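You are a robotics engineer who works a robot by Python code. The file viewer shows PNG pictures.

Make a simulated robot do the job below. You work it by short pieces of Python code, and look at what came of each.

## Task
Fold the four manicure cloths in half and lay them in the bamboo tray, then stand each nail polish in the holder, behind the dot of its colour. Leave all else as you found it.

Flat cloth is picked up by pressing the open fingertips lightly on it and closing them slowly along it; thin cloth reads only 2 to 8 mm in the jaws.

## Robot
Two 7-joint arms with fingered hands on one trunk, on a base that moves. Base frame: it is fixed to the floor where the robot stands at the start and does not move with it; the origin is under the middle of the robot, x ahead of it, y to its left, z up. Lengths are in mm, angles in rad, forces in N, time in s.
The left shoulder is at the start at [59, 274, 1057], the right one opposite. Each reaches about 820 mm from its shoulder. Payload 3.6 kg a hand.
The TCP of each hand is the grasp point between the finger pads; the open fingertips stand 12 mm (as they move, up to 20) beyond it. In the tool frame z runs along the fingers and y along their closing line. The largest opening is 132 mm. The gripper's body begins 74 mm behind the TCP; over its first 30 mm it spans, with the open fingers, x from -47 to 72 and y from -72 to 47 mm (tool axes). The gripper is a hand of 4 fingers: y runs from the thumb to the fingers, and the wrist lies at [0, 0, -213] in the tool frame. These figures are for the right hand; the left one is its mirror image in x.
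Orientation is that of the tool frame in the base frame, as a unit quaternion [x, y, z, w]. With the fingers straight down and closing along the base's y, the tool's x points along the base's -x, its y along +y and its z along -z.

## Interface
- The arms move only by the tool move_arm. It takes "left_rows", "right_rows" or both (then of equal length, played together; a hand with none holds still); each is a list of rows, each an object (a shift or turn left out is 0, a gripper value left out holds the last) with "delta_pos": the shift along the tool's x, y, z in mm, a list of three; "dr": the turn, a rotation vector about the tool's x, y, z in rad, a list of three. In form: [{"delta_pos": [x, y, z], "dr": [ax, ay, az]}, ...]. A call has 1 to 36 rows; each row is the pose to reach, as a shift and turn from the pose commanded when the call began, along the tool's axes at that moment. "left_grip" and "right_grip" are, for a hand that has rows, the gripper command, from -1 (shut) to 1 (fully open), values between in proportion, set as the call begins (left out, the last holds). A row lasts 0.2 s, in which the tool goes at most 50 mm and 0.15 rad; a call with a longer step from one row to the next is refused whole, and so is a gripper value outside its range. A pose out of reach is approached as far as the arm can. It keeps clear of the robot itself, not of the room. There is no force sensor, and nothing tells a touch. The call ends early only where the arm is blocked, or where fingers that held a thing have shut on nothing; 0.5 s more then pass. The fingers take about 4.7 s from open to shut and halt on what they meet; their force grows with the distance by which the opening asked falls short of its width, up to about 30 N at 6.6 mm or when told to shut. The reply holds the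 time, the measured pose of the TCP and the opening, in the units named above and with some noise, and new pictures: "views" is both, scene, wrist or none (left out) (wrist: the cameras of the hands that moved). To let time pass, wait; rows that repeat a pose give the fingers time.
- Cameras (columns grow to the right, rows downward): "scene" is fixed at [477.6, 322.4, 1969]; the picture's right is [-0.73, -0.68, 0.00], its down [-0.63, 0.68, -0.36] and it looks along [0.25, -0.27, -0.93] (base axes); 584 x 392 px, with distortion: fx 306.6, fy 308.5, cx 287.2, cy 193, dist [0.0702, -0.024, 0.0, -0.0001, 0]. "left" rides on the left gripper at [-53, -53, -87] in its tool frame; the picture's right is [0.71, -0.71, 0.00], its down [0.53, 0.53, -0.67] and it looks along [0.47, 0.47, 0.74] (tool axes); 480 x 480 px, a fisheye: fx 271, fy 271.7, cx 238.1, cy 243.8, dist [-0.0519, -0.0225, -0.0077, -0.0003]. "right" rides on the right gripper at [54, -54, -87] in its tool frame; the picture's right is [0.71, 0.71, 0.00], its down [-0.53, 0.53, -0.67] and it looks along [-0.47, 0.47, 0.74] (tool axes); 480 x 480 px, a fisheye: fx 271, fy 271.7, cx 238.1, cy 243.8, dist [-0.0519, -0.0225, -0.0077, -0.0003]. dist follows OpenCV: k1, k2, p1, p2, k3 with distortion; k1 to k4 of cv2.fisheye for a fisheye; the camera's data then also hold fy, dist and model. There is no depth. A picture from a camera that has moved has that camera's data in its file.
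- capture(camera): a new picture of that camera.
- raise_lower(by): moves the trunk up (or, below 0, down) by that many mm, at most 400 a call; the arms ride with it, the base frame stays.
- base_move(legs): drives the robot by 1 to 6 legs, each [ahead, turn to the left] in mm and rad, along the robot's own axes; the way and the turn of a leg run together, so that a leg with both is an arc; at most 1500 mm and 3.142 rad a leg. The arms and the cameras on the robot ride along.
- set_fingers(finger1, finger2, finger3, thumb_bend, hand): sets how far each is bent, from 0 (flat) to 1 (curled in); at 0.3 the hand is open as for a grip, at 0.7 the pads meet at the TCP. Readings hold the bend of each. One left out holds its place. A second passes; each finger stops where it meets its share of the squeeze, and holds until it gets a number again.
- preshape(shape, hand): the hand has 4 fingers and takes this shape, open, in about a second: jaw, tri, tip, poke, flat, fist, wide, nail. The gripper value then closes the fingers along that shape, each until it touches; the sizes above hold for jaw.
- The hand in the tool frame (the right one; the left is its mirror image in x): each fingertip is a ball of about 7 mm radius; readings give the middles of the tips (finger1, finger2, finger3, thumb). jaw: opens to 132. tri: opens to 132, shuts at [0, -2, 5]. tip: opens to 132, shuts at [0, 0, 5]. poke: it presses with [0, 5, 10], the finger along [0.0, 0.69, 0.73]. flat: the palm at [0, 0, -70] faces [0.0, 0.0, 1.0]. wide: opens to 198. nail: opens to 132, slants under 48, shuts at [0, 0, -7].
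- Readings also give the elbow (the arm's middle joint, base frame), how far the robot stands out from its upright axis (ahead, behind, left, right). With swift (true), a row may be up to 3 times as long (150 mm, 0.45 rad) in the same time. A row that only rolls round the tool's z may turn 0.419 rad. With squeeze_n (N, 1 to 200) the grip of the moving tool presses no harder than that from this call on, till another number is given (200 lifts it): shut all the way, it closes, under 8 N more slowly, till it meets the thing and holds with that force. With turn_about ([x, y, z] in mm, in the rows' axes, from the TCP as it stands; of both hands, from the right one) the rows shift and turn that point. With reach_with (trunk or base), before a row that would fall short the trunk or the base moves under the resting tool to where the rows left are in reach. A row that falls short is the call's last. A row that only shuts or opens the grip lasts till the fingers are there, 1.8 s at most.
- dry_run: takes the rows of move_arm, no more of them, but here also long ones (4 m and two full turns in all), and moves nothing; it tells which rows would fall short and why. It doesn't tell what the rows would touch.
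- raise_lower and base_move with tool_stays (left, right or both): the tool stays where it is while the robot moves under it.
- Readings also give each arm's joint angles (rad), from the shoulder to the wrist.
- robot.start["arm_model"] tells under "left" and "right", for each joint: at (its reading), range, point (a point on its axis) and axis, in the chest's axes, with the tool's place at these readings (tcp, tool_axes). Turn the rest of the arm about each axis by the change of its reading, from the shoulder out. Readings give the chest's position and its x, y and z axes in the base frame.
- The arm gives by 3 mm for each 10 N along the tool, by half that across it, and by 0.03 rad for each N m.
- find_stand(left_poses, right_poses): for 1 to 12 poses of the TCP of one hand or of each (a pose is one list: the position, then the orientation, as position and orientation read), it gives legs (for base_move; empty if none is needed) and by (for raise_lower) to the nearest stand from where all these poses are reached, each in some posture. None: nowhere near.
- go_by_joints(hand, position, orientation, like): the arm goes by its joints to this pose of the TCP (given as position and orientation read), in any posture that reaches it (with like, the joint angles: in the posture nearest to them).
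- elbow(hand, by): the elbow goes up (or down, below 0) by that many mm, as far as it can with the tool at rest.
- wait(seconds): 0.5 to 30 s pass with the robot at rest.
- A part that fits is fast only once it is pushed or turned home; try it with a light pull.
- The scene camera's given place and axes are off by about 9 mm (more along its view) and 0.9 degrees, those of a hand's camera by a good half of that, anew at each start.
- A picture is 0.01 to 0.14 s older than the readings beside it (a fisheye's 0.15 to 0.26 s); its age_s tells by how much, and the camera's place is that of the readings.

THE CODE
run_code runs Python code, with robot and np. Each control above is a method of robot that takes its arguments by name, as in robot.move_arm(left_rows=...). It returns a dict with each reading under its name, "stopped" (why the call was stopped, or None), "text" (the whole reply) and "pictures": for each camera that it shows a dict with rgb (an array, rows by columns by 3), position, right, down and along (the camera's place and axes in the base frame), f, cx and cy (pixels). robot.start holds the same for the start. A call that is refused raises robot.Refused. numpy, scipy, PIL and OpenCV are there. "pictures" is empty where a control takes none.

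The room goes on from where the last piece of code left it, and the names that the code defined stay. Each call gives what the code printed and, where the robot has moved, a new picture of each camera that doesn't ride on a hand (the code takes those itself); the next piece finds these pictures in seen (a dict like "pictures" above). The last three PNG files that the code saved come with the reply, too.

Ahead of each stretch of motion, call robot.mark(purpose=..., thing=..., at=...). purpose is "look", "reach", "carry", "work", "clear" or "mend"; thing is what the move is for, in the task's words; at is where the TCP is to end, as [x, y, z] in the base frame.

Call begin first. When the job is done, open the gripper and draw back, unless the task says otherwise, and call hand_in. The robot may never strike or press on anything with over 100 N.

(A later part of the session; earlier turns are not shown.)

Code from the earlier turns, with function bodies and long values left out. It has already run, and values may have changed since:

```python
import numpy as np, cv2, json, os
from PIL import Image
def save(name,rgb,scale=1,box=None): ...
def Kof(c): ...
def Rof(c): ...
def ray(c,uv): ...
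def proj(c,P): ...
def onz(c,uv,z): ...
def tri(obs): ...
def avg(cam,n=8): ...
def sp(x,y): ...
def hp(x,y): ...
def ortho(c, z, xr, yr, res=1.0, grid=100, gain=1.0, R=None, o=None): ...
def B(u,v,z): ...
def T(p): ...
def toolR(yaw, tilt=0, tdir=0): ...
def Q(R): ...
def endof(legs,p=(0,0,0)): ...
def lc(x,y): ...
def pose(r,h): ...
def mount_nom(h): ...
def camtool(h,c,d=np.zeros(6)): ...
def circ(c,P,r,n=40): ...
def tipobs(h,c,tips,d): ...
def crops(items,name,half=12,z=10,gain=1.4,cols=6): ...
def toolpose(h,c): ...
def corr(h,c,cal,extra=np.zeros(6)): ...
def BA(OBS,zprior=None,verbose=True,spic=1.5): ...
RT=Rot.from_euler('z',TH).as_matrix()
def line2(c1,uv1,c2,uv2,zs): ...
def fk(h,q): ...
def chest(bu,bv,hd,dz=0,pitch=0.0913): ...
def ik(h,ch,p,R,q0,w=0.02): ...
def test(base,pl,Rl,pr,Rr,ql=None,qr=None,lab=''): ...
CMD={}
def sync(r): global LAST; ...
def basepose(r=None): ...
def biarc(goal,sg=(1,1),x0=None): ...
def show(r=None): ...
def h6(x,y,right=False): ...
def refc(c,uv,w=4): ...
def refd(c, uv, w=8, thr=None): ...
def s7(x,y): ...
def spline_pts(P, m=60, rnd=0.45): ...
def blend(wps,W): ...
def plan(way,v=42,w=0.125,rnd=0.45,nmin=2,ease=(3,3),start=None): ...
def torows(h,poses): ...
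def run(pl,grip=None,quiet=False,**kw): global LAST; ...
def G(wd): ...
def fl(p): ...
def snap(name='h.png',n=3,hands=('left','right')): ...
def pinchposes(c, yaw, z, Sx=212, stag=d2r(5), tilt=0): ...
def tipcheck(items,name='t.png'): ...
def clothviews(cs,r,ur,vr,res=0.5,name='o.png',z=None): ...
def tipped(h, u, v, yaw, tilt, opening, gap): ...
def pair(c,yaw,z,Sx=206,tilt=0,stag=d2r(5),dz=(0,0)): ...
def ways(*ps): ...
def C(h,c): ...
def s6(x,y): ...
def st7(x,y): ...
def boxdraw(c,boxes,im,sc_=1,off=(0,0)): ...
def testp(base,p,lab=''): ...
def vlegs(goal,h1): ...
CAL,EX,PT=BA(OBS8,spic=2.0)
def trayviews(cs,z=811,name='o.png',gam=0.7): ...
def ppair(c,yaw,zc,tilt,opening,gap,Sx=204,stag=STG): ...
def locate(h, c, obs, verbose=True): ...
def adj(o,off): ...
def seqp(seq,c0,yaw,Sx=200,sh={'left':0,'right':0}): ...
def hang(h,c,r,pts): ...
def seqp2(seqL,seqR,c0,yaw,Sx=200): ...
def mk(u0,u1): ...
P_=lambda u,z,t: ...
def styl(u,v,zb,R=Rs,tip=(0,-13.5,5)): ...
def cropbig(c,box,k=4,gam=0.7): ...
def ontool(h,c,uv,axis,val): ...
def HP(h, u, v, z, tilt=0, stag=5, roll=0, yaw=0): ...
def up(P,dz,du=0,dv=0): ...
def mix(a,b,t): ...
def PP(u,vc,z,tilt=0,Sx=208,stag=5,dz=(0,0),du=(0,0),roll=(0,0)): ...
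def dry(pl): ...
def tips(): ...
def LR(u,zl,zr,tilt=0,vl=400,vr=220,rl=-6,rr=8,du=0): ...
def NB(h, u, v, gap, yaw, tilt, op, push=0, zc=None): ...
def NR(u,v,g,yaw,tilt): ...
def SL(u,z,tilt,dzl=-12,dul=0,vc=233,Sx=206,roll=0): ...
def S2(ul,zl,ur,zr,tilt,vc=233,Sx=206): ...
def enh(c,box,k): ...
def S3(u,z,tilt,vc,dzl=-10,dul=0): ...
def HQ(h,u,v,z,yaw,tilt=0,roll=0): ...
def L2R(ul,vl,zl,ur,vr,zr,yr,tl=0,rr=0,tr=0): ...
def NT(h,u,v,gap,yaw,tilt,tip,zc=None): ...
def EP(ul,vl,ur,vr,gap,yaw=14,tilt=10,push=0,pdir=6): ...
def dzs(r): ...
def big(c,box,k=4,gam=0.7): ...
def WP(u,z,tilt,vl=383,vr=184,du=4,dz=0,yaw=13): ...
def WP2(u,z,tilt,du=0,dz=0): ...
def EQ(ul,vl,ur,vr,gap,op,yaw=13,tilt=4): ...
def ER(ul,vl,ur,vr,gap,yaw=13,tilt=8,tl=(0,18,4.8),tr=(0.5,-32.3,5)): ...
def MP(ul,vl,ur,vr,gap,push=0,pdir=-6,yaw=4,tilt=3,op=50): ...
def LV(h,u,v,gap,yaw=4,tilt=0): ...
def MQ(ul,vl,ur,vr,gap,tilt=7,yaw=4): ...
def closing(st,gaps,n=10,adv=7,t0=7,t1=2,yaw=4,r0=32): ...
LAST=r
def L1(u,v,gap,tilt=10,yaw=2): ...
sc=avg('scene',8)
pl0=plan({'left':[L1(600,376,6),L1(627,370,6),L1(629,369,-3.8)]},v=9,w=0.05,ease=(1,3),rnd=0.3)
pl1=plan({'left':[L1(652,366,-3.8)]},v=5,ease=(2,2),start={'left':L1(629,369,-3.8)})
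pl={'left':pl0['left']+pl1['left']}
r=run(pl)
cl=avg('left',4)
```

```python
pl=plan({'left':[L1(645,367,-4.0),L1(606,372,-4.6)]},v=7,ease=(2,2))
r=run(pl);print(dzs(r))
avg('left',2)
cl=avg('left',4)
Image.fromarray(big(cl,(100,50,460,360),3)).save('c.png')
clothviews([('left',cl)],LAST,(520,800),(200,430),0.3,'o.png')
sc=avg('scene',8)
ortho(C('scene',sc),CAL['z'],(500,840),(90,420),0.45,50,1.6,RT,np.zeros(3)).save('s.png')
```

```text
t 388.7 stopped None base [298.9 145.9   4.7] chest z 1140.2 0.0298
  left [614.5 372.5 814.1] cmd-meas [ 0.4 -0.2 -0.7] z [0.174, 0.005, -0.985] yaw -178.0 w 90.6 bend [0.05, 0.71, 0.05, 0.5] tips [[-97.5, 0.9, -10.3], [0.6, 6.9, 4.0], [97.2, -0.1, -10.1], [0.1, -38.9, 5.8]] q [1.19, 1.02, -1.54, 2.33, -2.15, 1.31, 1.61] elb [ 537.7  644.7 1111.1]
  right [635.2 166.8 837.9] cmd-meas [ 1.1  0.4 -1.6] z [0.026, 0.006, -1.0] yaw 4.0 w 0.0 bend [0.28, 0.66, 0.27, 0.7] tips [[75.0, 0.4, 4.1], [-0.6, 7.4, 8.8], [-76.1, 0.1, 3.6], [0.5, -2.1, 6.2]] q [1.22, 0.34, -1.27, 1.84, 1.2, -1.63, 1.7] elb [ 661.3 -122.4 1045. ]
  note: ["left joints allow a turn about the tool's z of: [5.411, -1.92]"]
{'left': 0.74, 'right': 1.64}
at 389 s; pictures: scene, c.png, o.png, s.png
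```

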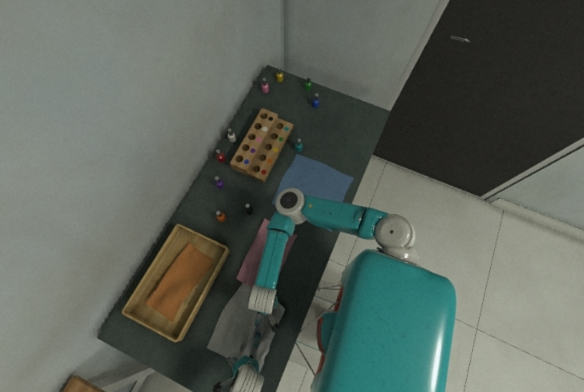

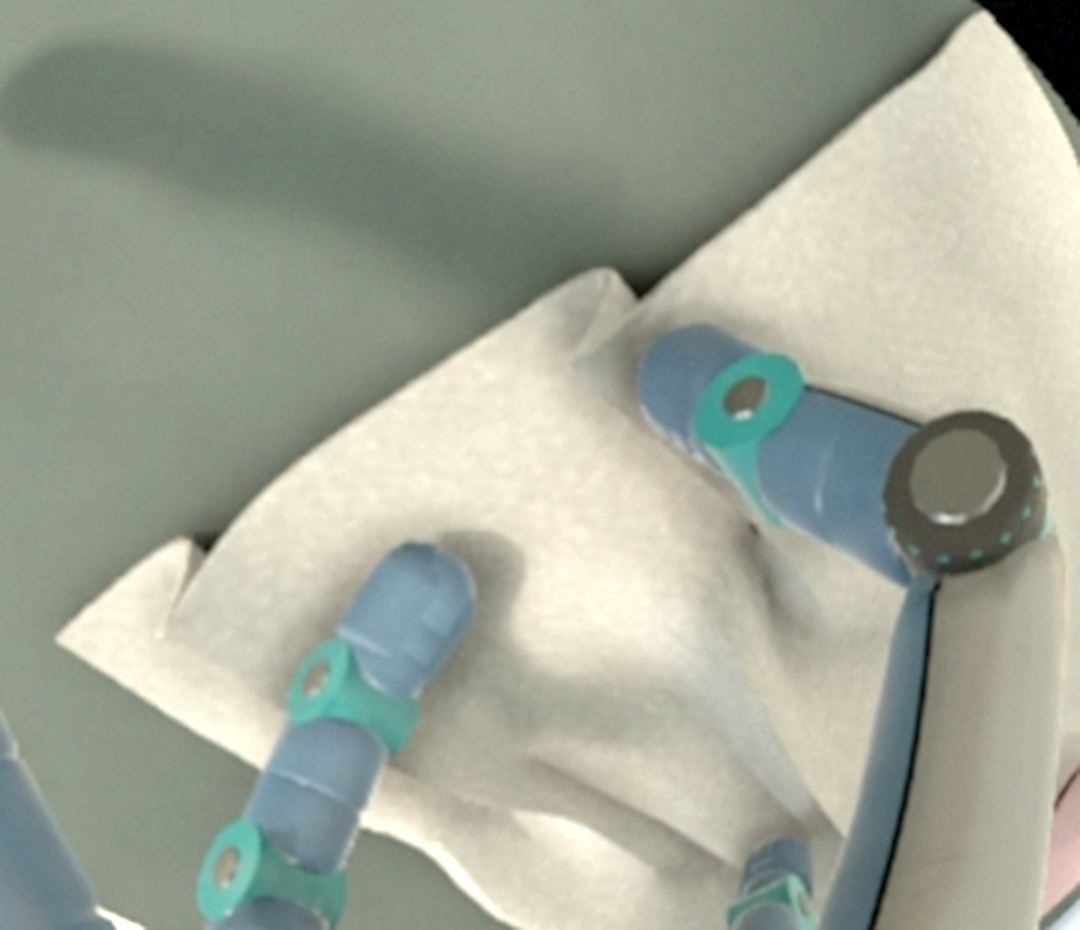

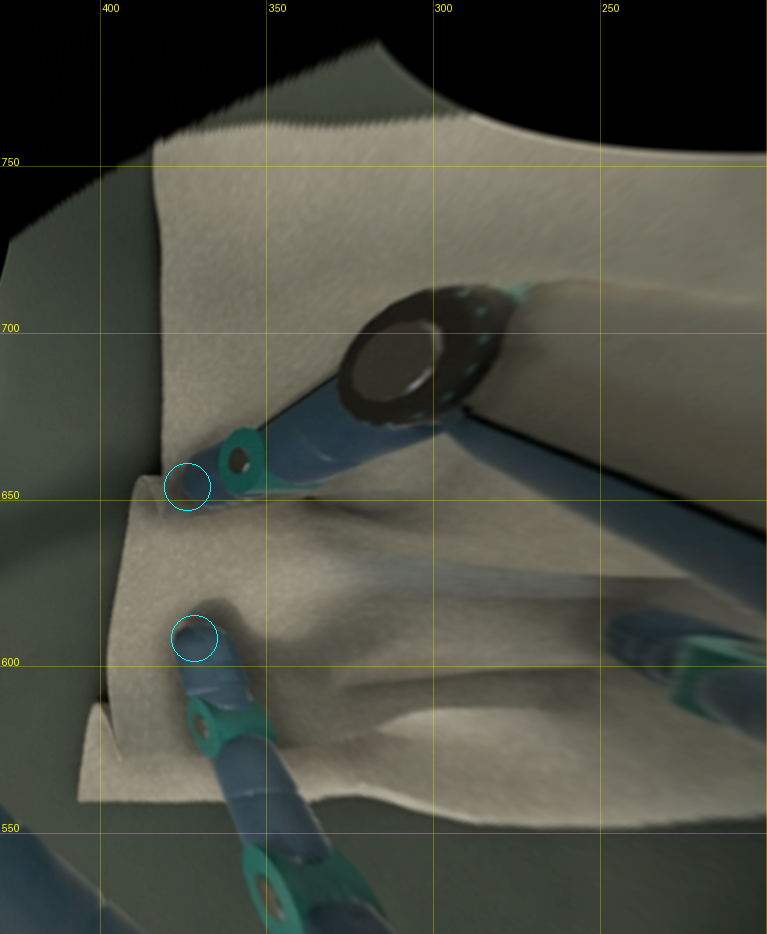

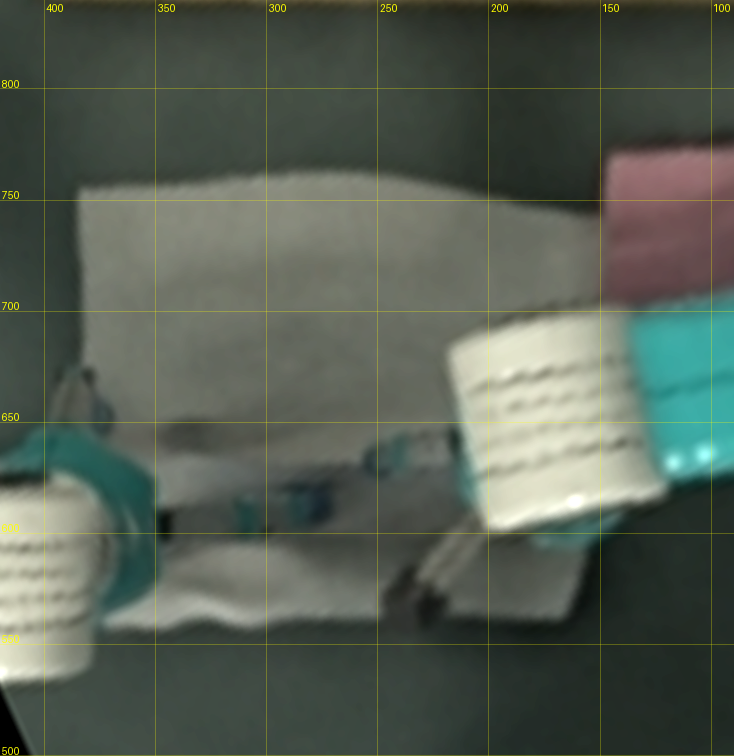

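```python
pl=plan({'left':[L1(609,372,8,9),L1(624,370,8,0),L1(624,370,-3.0,-1.5)]},v=9,w=0.07,ease=(1,3),rnd=0.3)
r=run(pl);print(dzs(r))
r=robot.set_fingers(hand='left',thumb_bend=0.2)
r=robot.wait(seconds=1.0);LAST=r;show(r)
avg('left',2)
cl=avg('left',4)
Image.fromarray(big(cl,(100,50,460,360),3)).save('c.png')
clothviews([('left',cl)],LAST,(520,820),(200,430),0.32,'o.png')
sc=avg('scene',8)
ortho(C('scene',sc),CAL['z'],(500,840),(90,420),0.45,50,1.6,RT,np.zeros(3)).save('s.png')
```

```text
t 390.2 stopped None base [298.9 145.9   4.7] chest z 1141.4 0.0293
  left [634.  370.6 815.5] cmd-meas [ 0.1 -0.2 -2.5] z [-0.018, -0.003, -1.0] yaw -178.1 w 90.6 bend [0.05, 0.68, 0.05, 0.5] tips [[-97.5, 0.9, -10.3], [-0.6, 10.3, 5.6], [97.2, -0.1, -10.1], [0.1, -38.9, 5.8]] q [1.25, 0.98, -1.51, 2.12, -1.83, 1.28, 1.38] elb [ 551.5  632.  1120.8]
  right [635.1 166.7 838. ] cmd-meas [ 1.2  0.4 -1.7] z [0.028, 0.007, -1.0] yaw 4.0 w 0.0 bend [0.28, 0.66, 0.27, 0.7] tips [[75.0, 0.4, 4.1], [-0.6, 7.4, 8.8], [-76.1, 0.1, 3.6], [0.5, -2.1, 6.2]] q [1.22, 0.34, -1.27, 1.84, 1.19, -1.63, 1.7] elb [ 660.5 -121.9 1046. ]
  note: ["left joints allow a turn about the tool's z of: [4.363, -1.92]"]
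{'left': 2.46, 'right': 1.74}
t 392.2 stopped None base [298.9 145.9   4.7] chest z 1141.3 0.0289
  left [632.4 369.7 815. ] cmd-meas [ 1.7  0.6 -2. ] z [-0.024, -0.001, -1.0] yaw -178.1 w 94.1 bend [0.05, 0.68, 0.05, 0.44] tips [[-97.5, 0.9, -10.3], [-0.6, 10.3, 5.6], [97.2, -0.1, -10.1], [0.0, -47.6, 4.4]] q [1.25, 0.97, -1.52, 2.12, -1.83, 1.28, 1.38] elb [ 552.3  630.7 1121. ]
  right [634.7 166.6 838.1] cmd-meas [ 1.5  0.5 -1.8] z [0.028, 0.007, -1.0] yaw 4.0 w 0.0 bend [0.28, 0.66, 0.27, 0.7] tips [[75.0, 0.4, 4.1], [-0.6, 7.4, 8.8], [-76.1, 0.1, 3.6], [0.5, -2.1, 6.2]] q [1.22, 0.34, -1.27, 1.84, 1.19, -1.63, 1.7] elb [ 660.2 -121.8 1045. ]
at 392 s; pictures: scene, c.png, o.png, s.png
```

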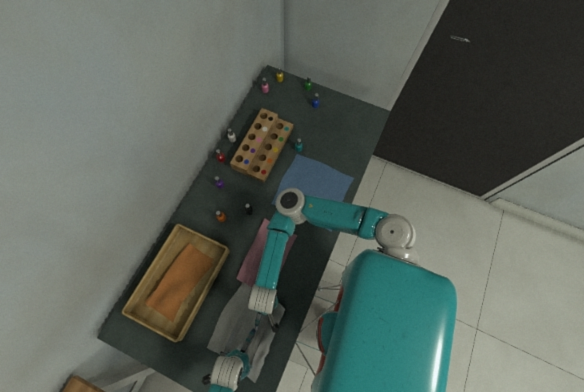

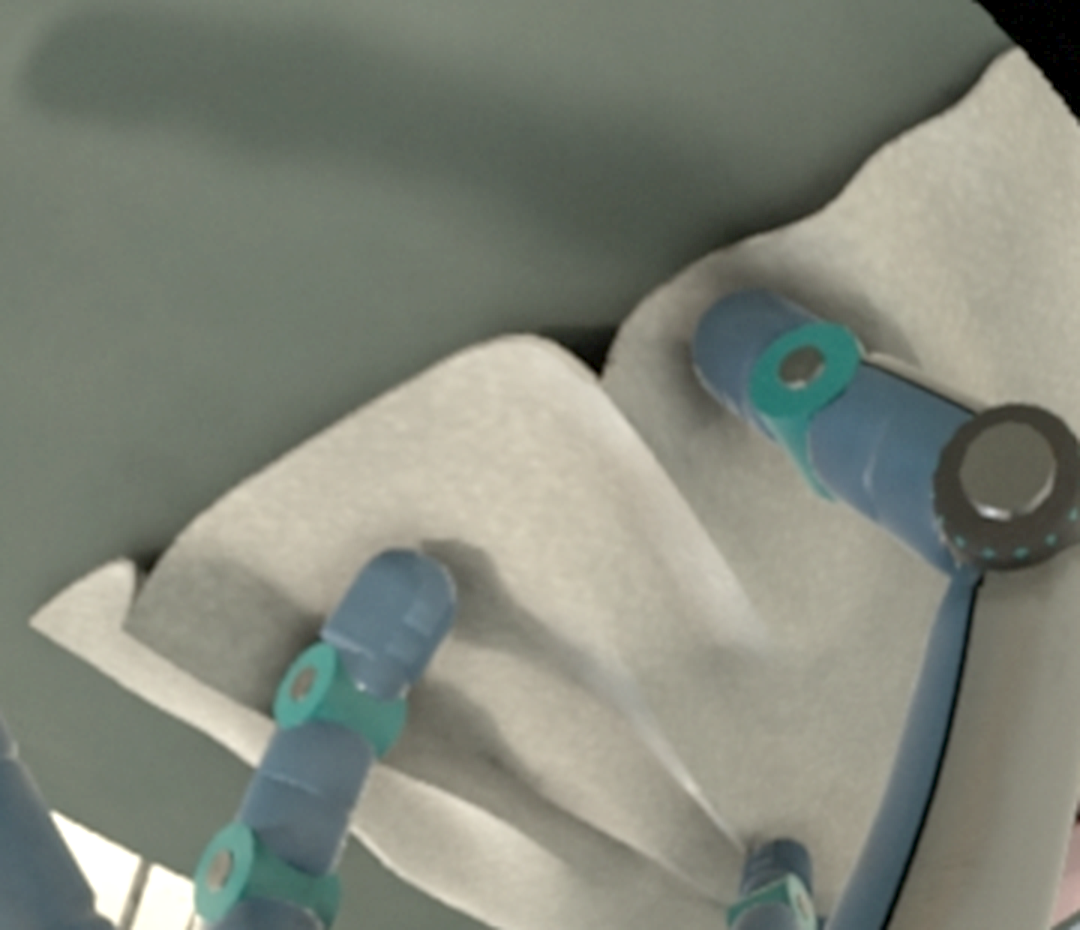

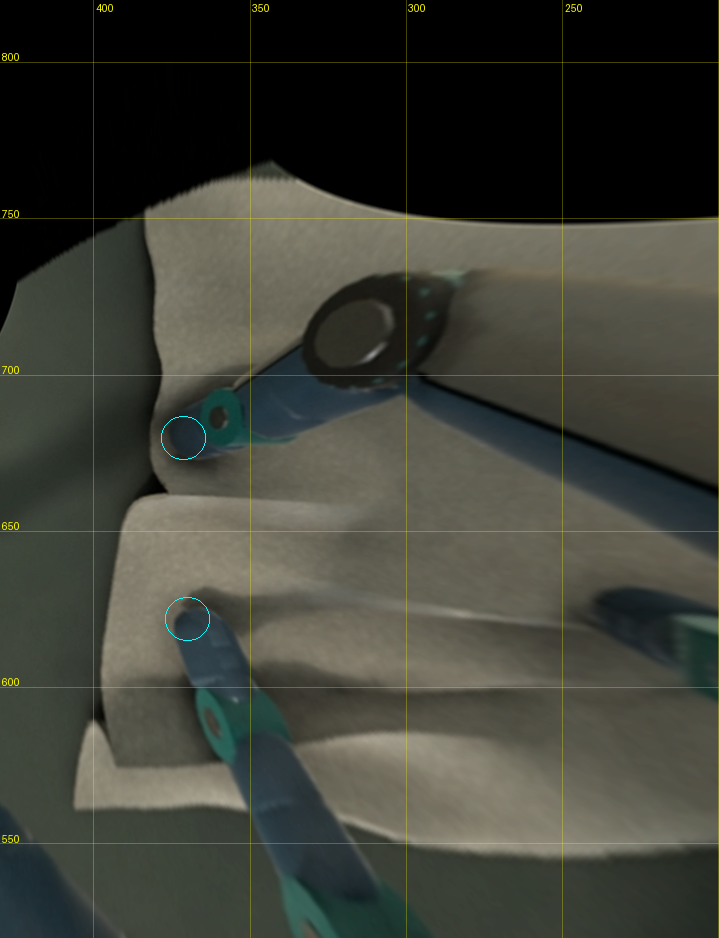

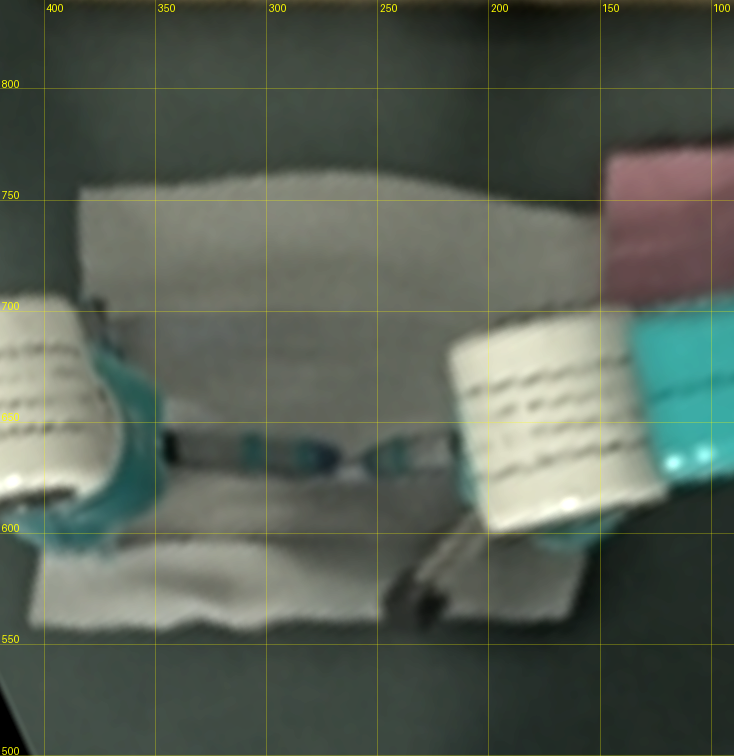

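```python
r=run({'left':[L1(623,370,-1.9,-1.5)]},squeeze_n=200,quiet=True);print(dzs(r))
r=robot.set_fingers(hand='left',thumb_bend=0.25)
r=robot.wait(seconds=0.8);LAST=r;show(r)
avg('left',2)
cl=avg('left',4)
Image.fromarray(big(cl,(100,50,460,360),3)).save('c.png')
clothviews([('left',cl)],LAST,(520,820),(200,430),0.32,'o.png')
sc=avg('scene',8)
ortho(C('scene',sc),CAL['z'],(500,840),(90,420),0.45,50,1.6,RT,np.zeros(3)).save('s.png')
```

```text
note: ["left joints allow a turn about the tool's z of: [4.363, -1.92]"]
{'left': 2.36, 'right': 1.84}
t 394.7 stopped None base [298.9 145.9   4.7] chest z 1141.3 0.0294
  left [632.5 370.8 815. ] cmd-meas [ 0.6 -0.5 -0.9] z [-0.028, 0.001, -1.0] yaw -178.1 w 110.7 bend [0.05, 0.68, 0.05, 0.31] tips [[-97.5, 0.9, -10.3], [-0.6, 10.3, 5.6], [97.2, -0.1, -10.1], [-0.3, -79.0, 2.9]] q [1.25, 0.98, -1.51, 2.12, -1.82, 1.28, 1.38] elb [ 552.5  631.6 1121.2]
  right [635.2 166.7 837.9] cmd-meas [ 1.1  0.5 -1.6] z [0.028, 0.007, -1.0] yaw 4.0 w 0.0 bend [0.28, 0.66, 0.27, 0.7] tips [[75.0, 0.4, 4.1], [-0.6, 7.4, 8.8], [-76.1, 0.1, 3.6], [0.5, -2.1, 6.2]] q [1.22, 0.34, -1.27, 1.84, 1.19, -1.63, 1.7] elb [ 660.2 -121.8 1045. ]
at 395 s; pictures: scene, c.png, o.png, s.png
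```

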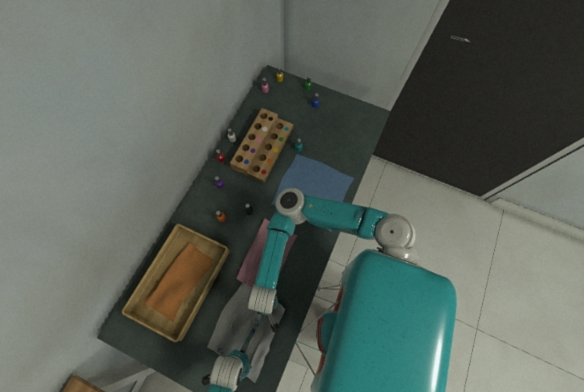

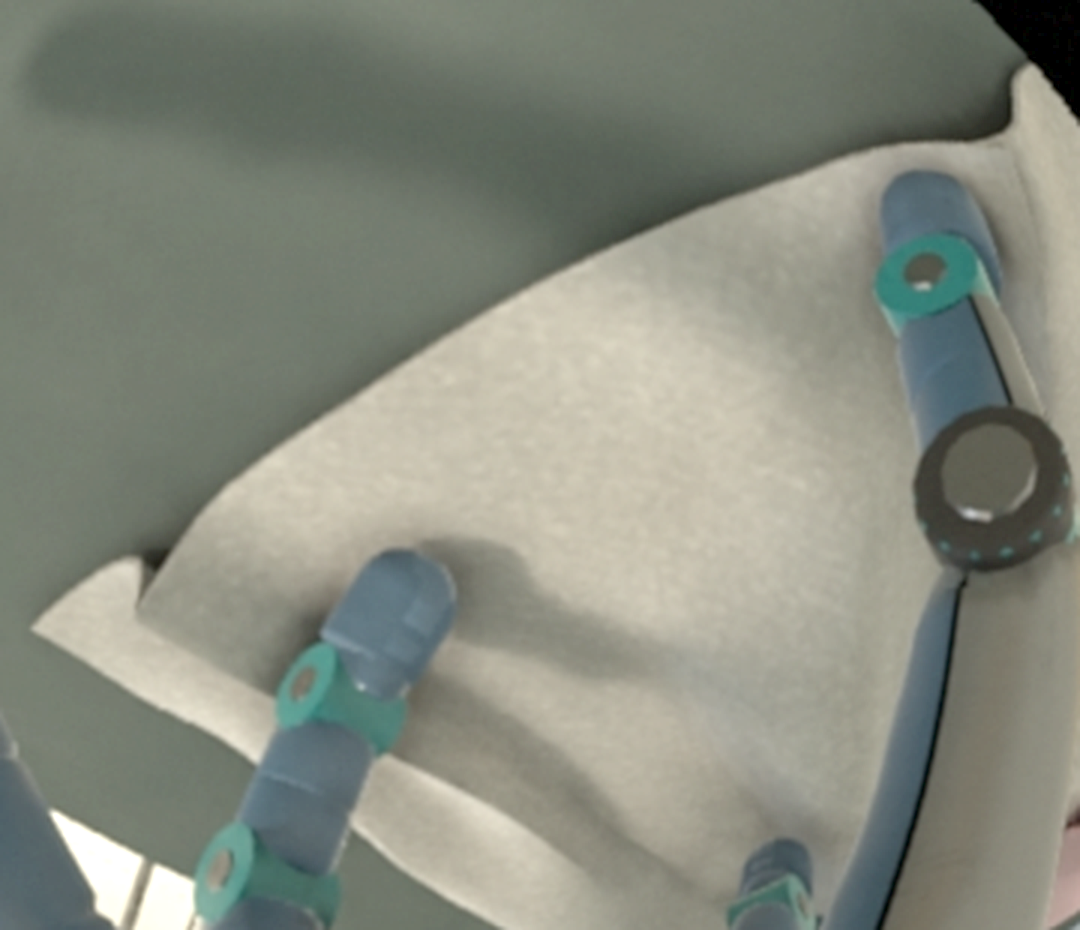

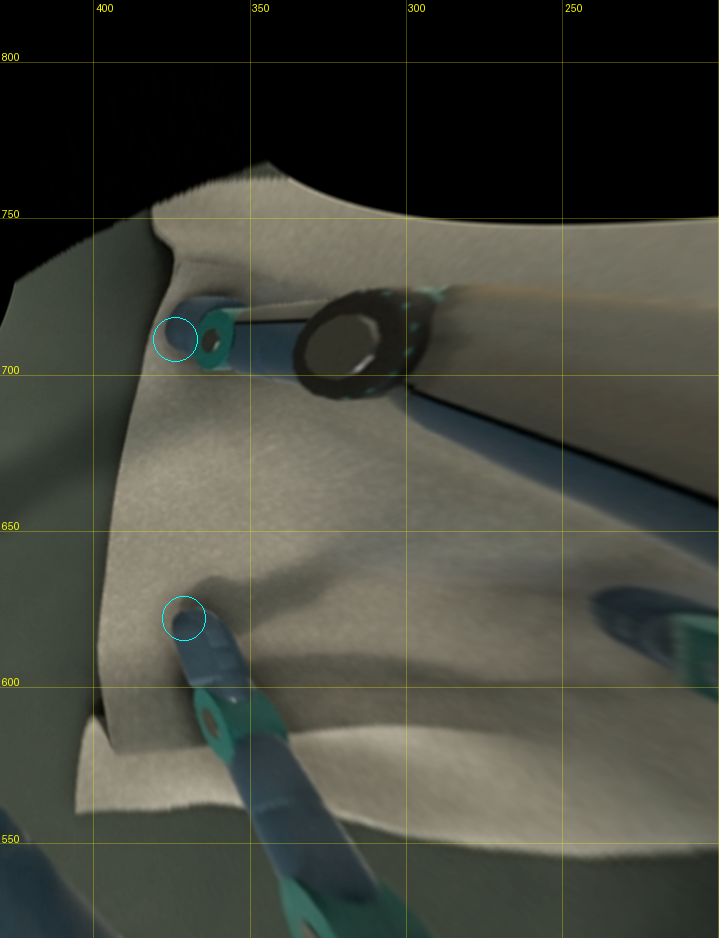

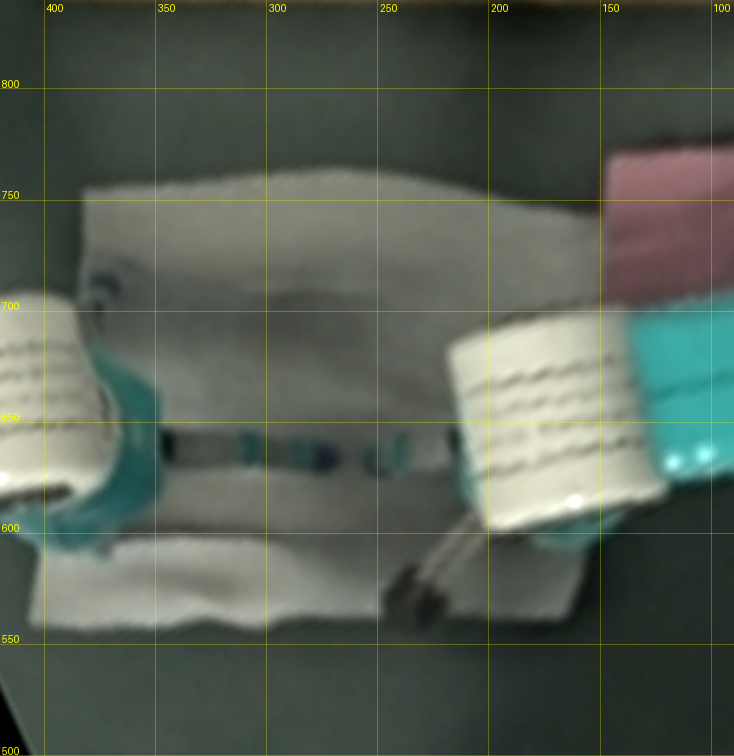

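```python
pl=plan({'left':[L1(623,370,1.5,3),L1(627,370,1.5,5)]},v=4,w=0.06,ease=(0,0))
r=run(pl,quiet=True)
r=robot.set_fingers(hand='left',thumb_bend=0.45);LAST=r;print(r['left_fingertips'])
pl=plan({'left':[L1(627,370,-2.6,1.2,-2)]},v=3,w=0.04,ease=(0,1))
r=run(pl);print(dzs(r))
avg('left',2)
cl=avg('left',4)
Image.fromarray(big(cl,(100,50,460,360),3)).save('c.png')
clothviews([('left',cl)],LAST,(520,820),(200,430),0.32,'o.png')
```

```text
note: ["left joints allow a turn about the tool's z of: [4.887, -1.92]"]
[[-97.5, 0.9, -10.3], [-0.6, 10.3, 5.6], [97.2, -0.1, -10.1], [0.5, -49.0, 6.0]]
t 397.7 stopped None base [298.9 145.9   4.7] chest z 1141.4 0.0294
  left [636.2 369.7 815.2] cmd-meas [ 0.7 -0.1 -1.3] z [0.021, -0.005, -1.0] yaw -182.3 w 94.7 bend [0.05, 0.68, 0.05, 0.45] tips [[-97.5, 0.9, -10.3], [-0.6, 10.3, 5.6], [97.2, -0.1, -10.1], [0.5, -49.0, 6.0]] q [1.25, 0.98, -1.52, 2.15, -1.88, 1.27, 1.34] elb [ 549.9  633.5 1121. ]
  right [635.3 166.7 837.9] cmd-meas [ 1.   0.5 -1.6] z [0.028, 0.007, -1.0] yaw 4.0 w 0.0 bend [0.28, 0.66, 0.27, 0.7] tips [[75.0, 0.4, 4.1], [-0.6, 7.4, 8.8], [-76.1, 0.1, 3.6], [0.5, -2.1, 6.2]] q [1.22, 0.34, -1.27, 1.84, 1.19, -1.63, 1.7] elb [ 660.2 -121.8 1045. ]
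  note: ["left joints allow a turn about the tool's z of: [4.538, -1.745]"]
{'left': 1.29, 'right': 1.64}
at 398 s; pictures: scene, c.png, o.png
```

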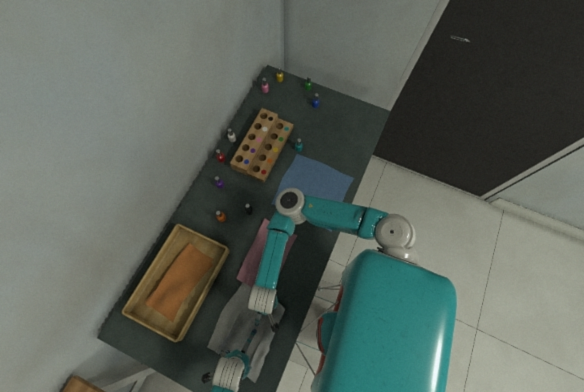

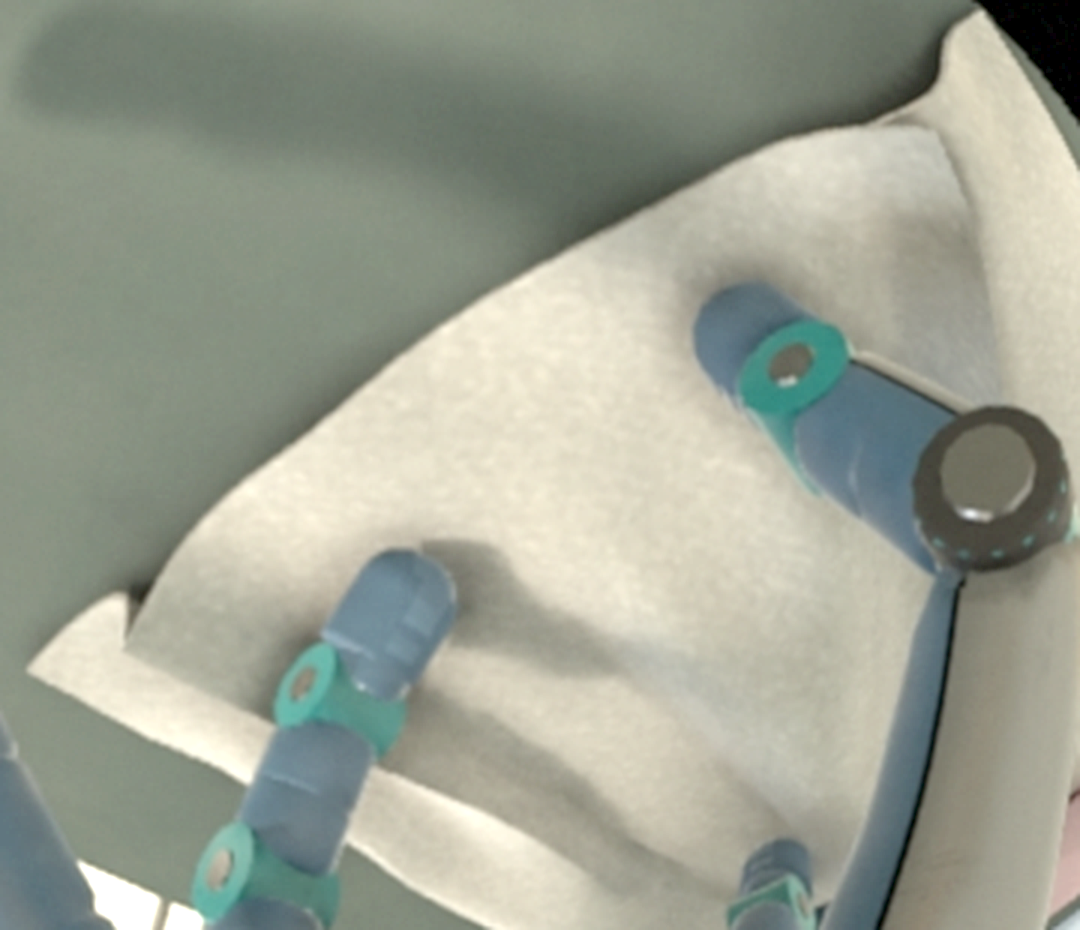

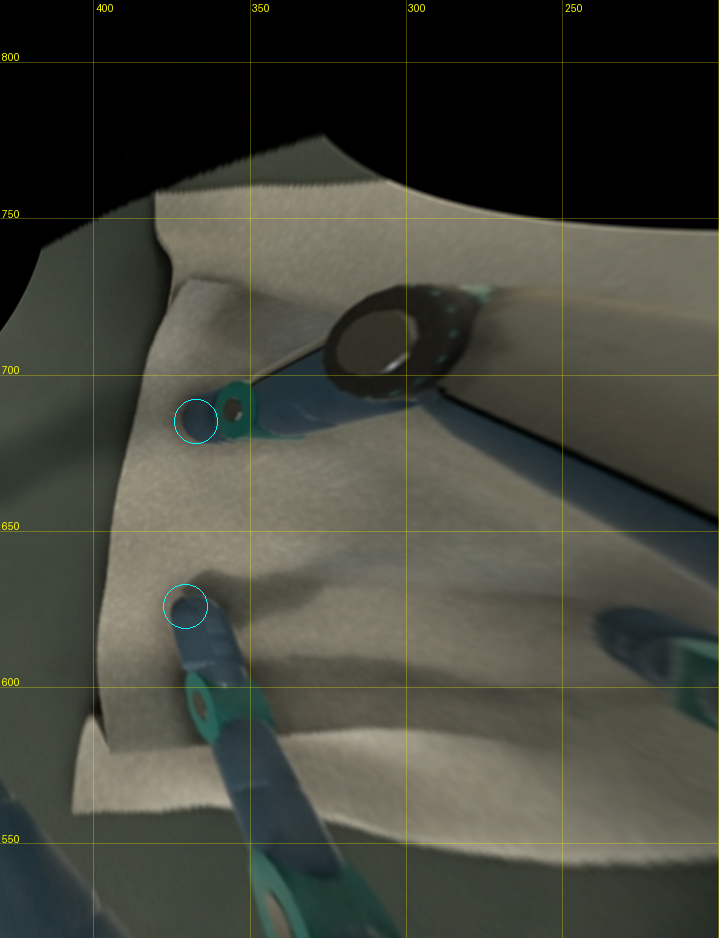

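```python
r=run({'left':[L1(627,370,-2.7,0.4,-2)]},quiet=True);print(dzs(r))
r=robot.set_fingers(hand='left',thumb_bend=0.71)
r=robot.wait(seconds=0.8);LAST=r;show(r)
avg('left',2)
cl=avg('left',4)
Image.fromarray(big(cl,(100,50,460,360),3)).save('c.png')
clothviews([('left',cl)],LAST,(520,820),(200,430),0.32,'o.png')
```

```text
note: ["left joints allow a turn about the tool's z of: [4.363, -1.745]"]
{'left': 1.53, 'right': 1.54}
t 400.3 stopped None base [298.9 145.9   4.7] chest z 1141.3 0.0295
  left [637.3 369.7 815.8] cmd-meas [-0.3 -0.  -2.1] z [0.011, -0.002, -1.0] yaw -182.3 w 83.5 bend [0.05, 0.67, 0.05, 0.7] tips [[-97.5, 0.9, -10.3], [-0.2, 10.8, 6.2], [97.2, -0.1, -10.1], [-0.2, -7.6, 6.1]] q [1.25, 0.98, -1.52, 2.13, -1.86, 1.27, 1.33] elb [ 551.7  632.1 1122. ]
  right [635.3 166.8 837.9] cmd-meas [ 0.9  0.3 -1.6] z [0.026, 0.006, -1.0] yaw 4.0 w 0.0 bend [0.28, 0.66, 0.27, 0.7] tips [[75.0, 0.4, 4.1], [-0.6, 7.4, 8.8], [-76.1, 0.1, 3.6], [0.5, -2.1, 6.2]] q [1.22, 0.34, -1.27, 1.84, 1.19, -1.63, 1.7] elb [ 660.2 -121.8 1045. ]
at 400 s; pictures: scene, c.png, o.png
```

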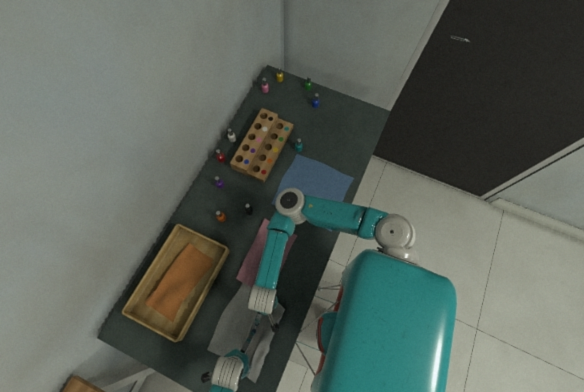

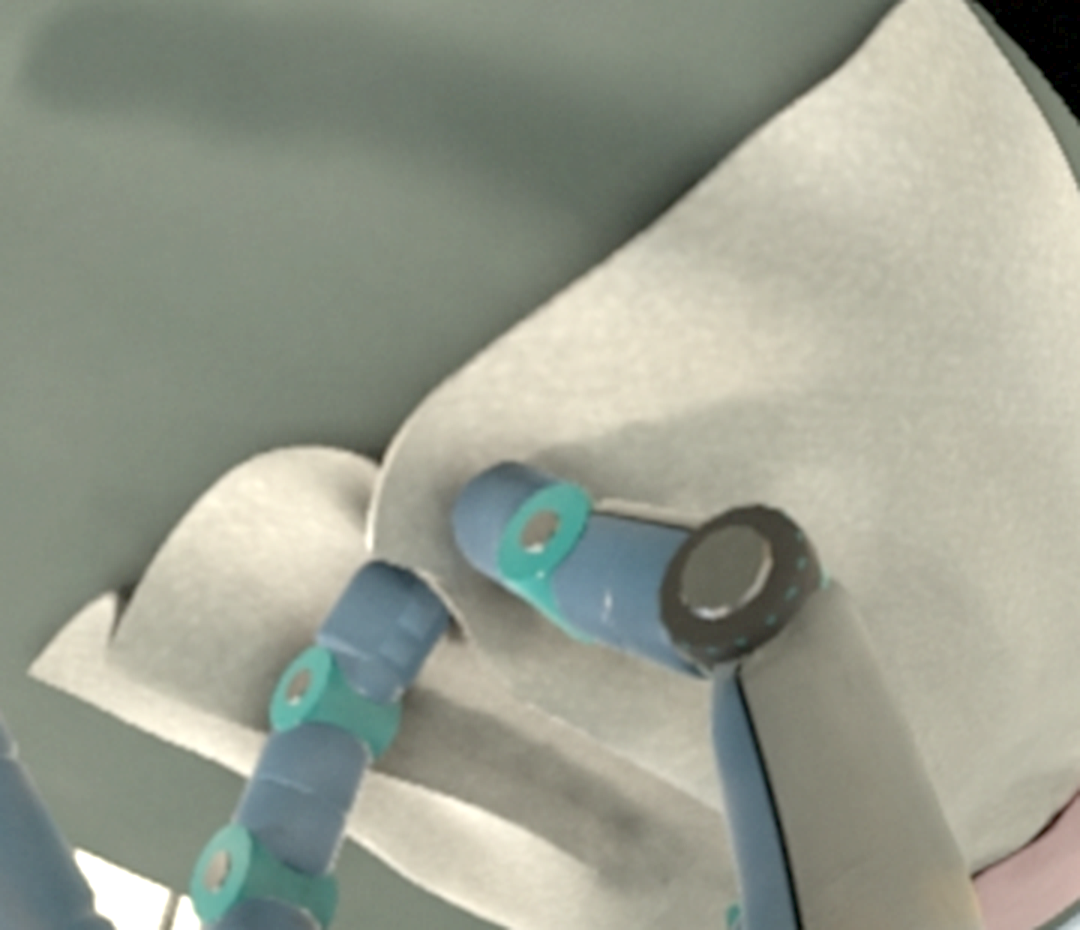

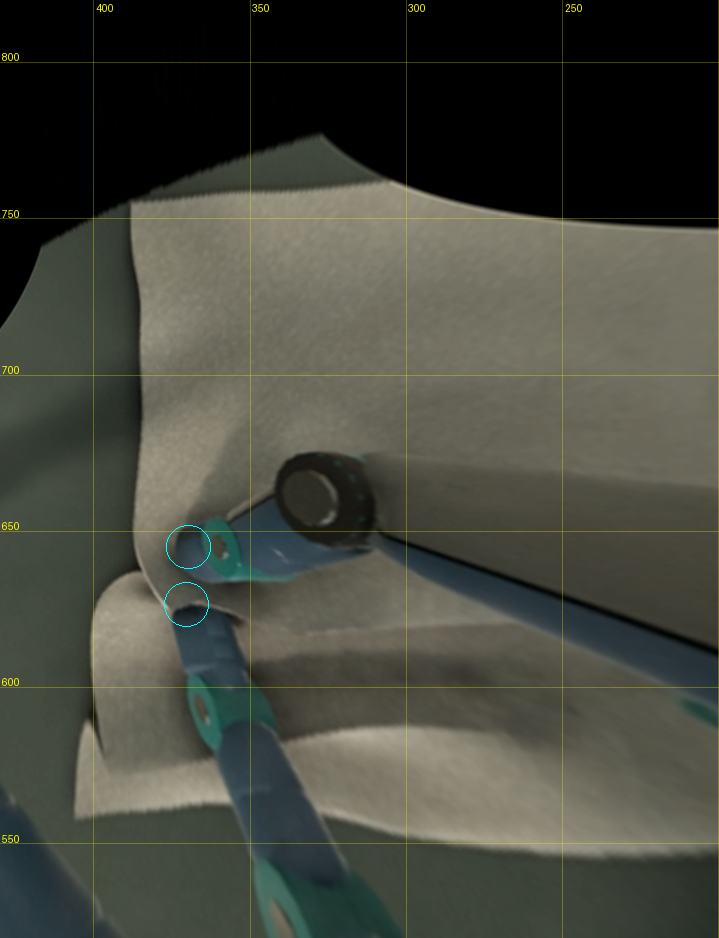

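```python
pL,RL=CMD['left']
r=run({'left':[(pL+B(0,0,2),RL),(pL+B(0,0,5),RL),(pL+B(0,0,12),RL),(pL+B(0,0,24),RL)]},grip=-1,squeeze_n=14,quiet=True)
print(r['left_fingertips'])
w=ways(PP(640,267,900,2,202,6),PP(670,258,975,5,202,7),PP(760,240,1012,9,203,7))
robot.mark(purpose='carry',thing='white manicure cloth',at=B(978,135,853).tolist())
pl=plan(w,v=24,ease=(3,4))
if dry(pl):
    r=run(pl)
    avg('left',2);avg('right',1)
    cs=snap('h.png',3)
    sc=avg('scene',4)
    Image.fromarray(big(sc,(120,200,320,392),5)).save('s.png')
```

```text
note: ["left joints allow a turn about the tool's z of: [4.363, -1.745]"]
[[-91.5, -0.3, -5.5], [0.7, 5.1, 9.5], [92.2, -0.2, -5.8], [-0.2, -7.6, 6.1]]
dry 13 ok
t 405.3 stopped None base [298.9 145.9   4.7] chest z 1139.7 0.0301
  left [ 760.   341.3 1012.3] cmd-meas [ 0.   0.2 -0.3] z [0.156, 0.0, -0.988] yaw -173.1 w 0.0 bend [0.27, 0.68, 0.27, 0.7] tips [[-75.7, -0.9, 4.6], [0.7, 5.1, 9.5], [75.0, 0.4, 4.1], [-0.2, -7.6, 6.1]] q [1.64, 0.93, -1.31, 1.81, -1.51, 1.49, 1.26] elb [ 578.5  589.4 1223.9]
  right [ 759.2  139.2 1012.6] cmd-meas [ 0.8 -0.7 -0.6] z [0.15, 0.004, -0.989] yaw 7.1 w 0.0 bend [0.28, 0.66, 0.27, 0.7] tips [[75.0, 0.4, 4.1], [0.1, 7.9, 10.2], [-76.1, 0.1, 3.6], [0.5, -2.1, 6.2]] q [1.55, 0.52, -1.08, 1.64, 1.45, -1.75, 1.37] elb [ 680.8 -143.2 1169. ]
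  note: ["left joints allow a turn about the tool's z of: [4.189, -1.745]", "right joints allow a turn about the tool's z of: [1.571, -4.363]"]
at 407 s; pictures: scene, h.png, s.png
```

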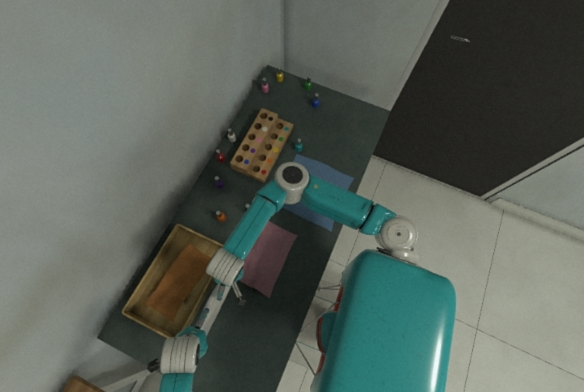

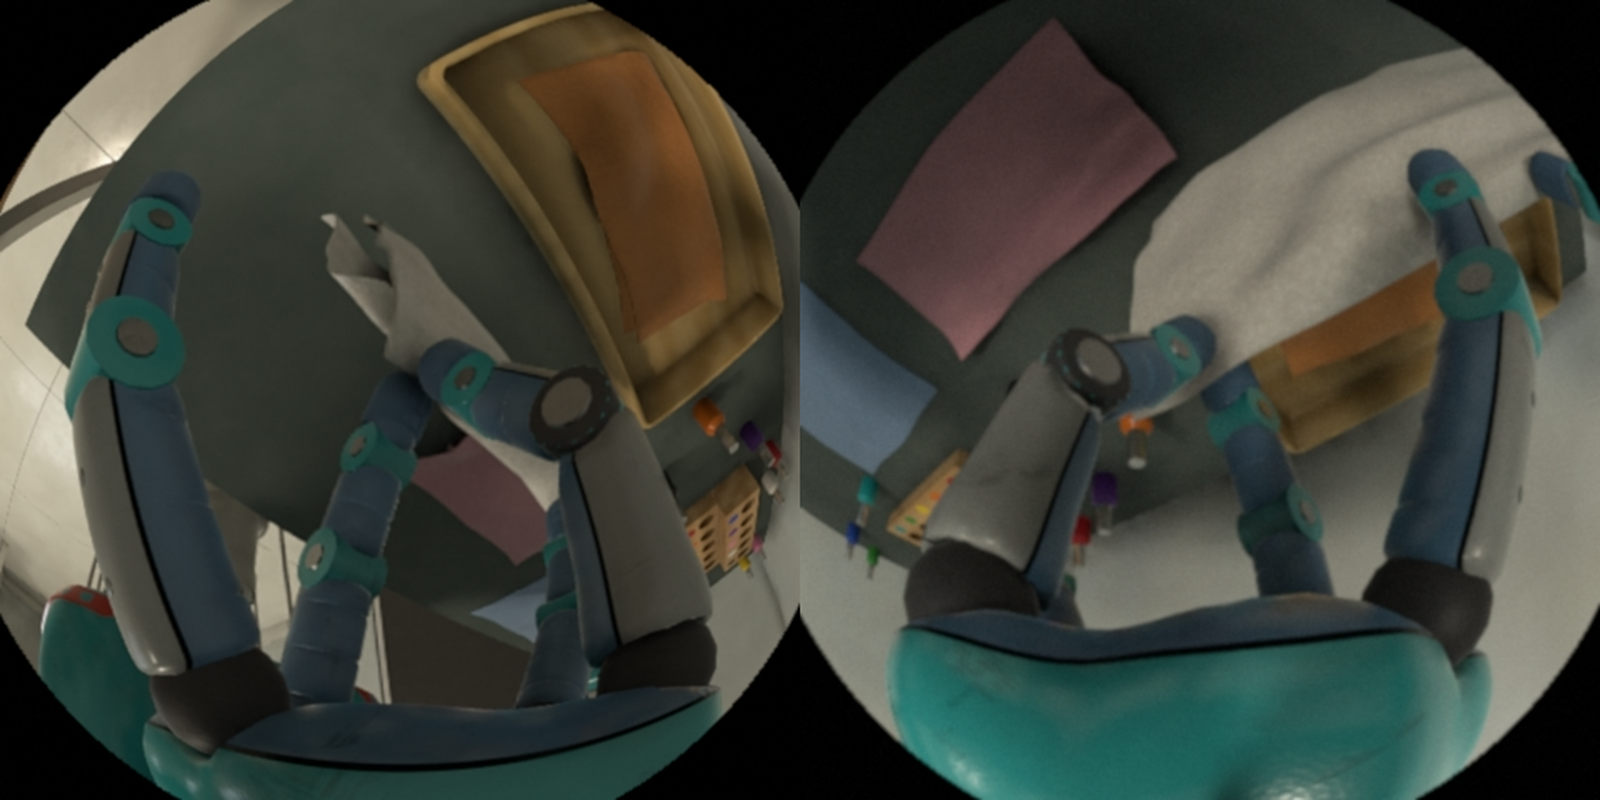

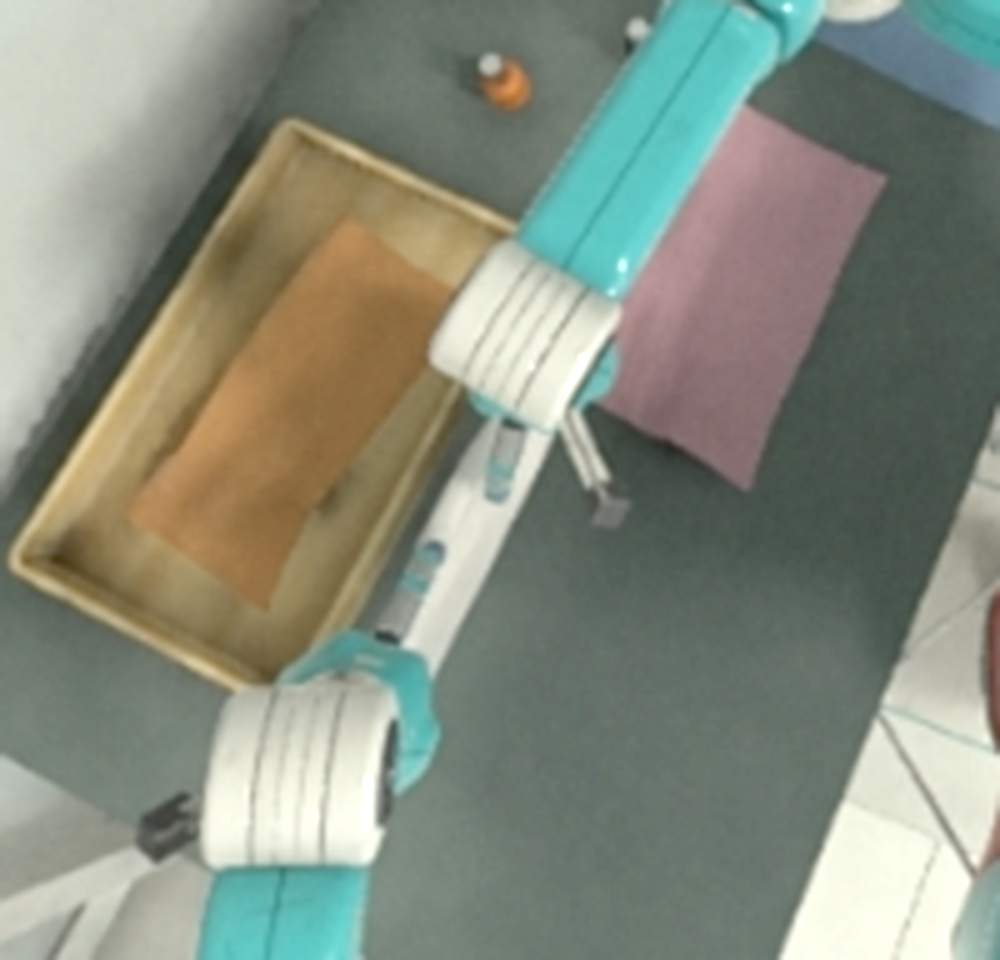

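```python
w=ways(PP(845,236,1005,13,203,7),PP(868,236,962,14,203,7))
pl=plan(w,v=20,ease=(3,4))
if dry(pl):
    r=run(pl,quiet=True)
    robot.set_fingers(hand='left',finger1=0)
    r=robot.set_fingers(hand='right',finger3=0);LAST=r;show(r)
    avg('left',2);avg('right',1)
    cs=snap('h.png',3)
    dry(plan(ways(PP(868,236,938,15,203,7),PP(905,236,920,18,203,7),PP(950,236,882,22,203,7),PP(978,236,853,24,203,7),PP(1003,236,853,24,203,7)),v=20))
```

```text
dry 9 ok
  note: ["left joints allow a turn about the tool's z of: [4.014, -1.92]", "right joints allow a turn about the tool's z of: [2.269, -4.014]"]
t 413.8 stopped None base [298.9 145.9   4.7] chest z 1139.7 0.0303
  left [867.3 336.6 961.8] cmd-meas [0.7 0.9 0.2] z [0.241, -0.003, -0.971] yaw -172.9 w 84.8 bend [0.01, 0.68, 0.27, 0.7] tips [[-98.4, 0.5, -11.0], [0.7, 5.1, 9.5], [75.0, 0.4, 4.1], [-0.2, -7.6, 6.1]] q [1.57, 0.72, -1.36, 1.38, -1.66, 1.35, 1.03] elb [ 610.7  541.7 1185.1]
  right [867.4 134.6 962. ] cmd-meas [ 0.6 -0.1  0. ] z [0.234, 0.005, -0.972] yaw 7.1 w 60.5 bend [0.28, 0.66, 0.1, 0.7] tips [[75.0, 0.4, 4.1], [0.1, 7.9, 10.2], [-90.7, 0.7, -4.9], [0.5, -2.1, 6.2]] q [1.51, 0.43, -1.15, 1.25, 1.27, -1.57, 1.05] elb [ 681.3 -121.1 1145.9]
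dry 12 ['left hand would fall short: row 12 (row 12: the arm is stretched; short by 6.0 mm and 0.0 rad; the last pose is in reach with the trunk moved by -50.0 mm; with reach_with the robot looks for a place from which the rows are in reach)', 'right hand would fall short: row 11, 12 (row 11: the arm is stretched; short by 11.0 mm and 0.0 rad; the last pose is in reach with the trunk moved by -100.0 mm; with reach_with the robot looks for a place from which the rows are in reach)']
at 415 s; pictures: scene, h.png
```

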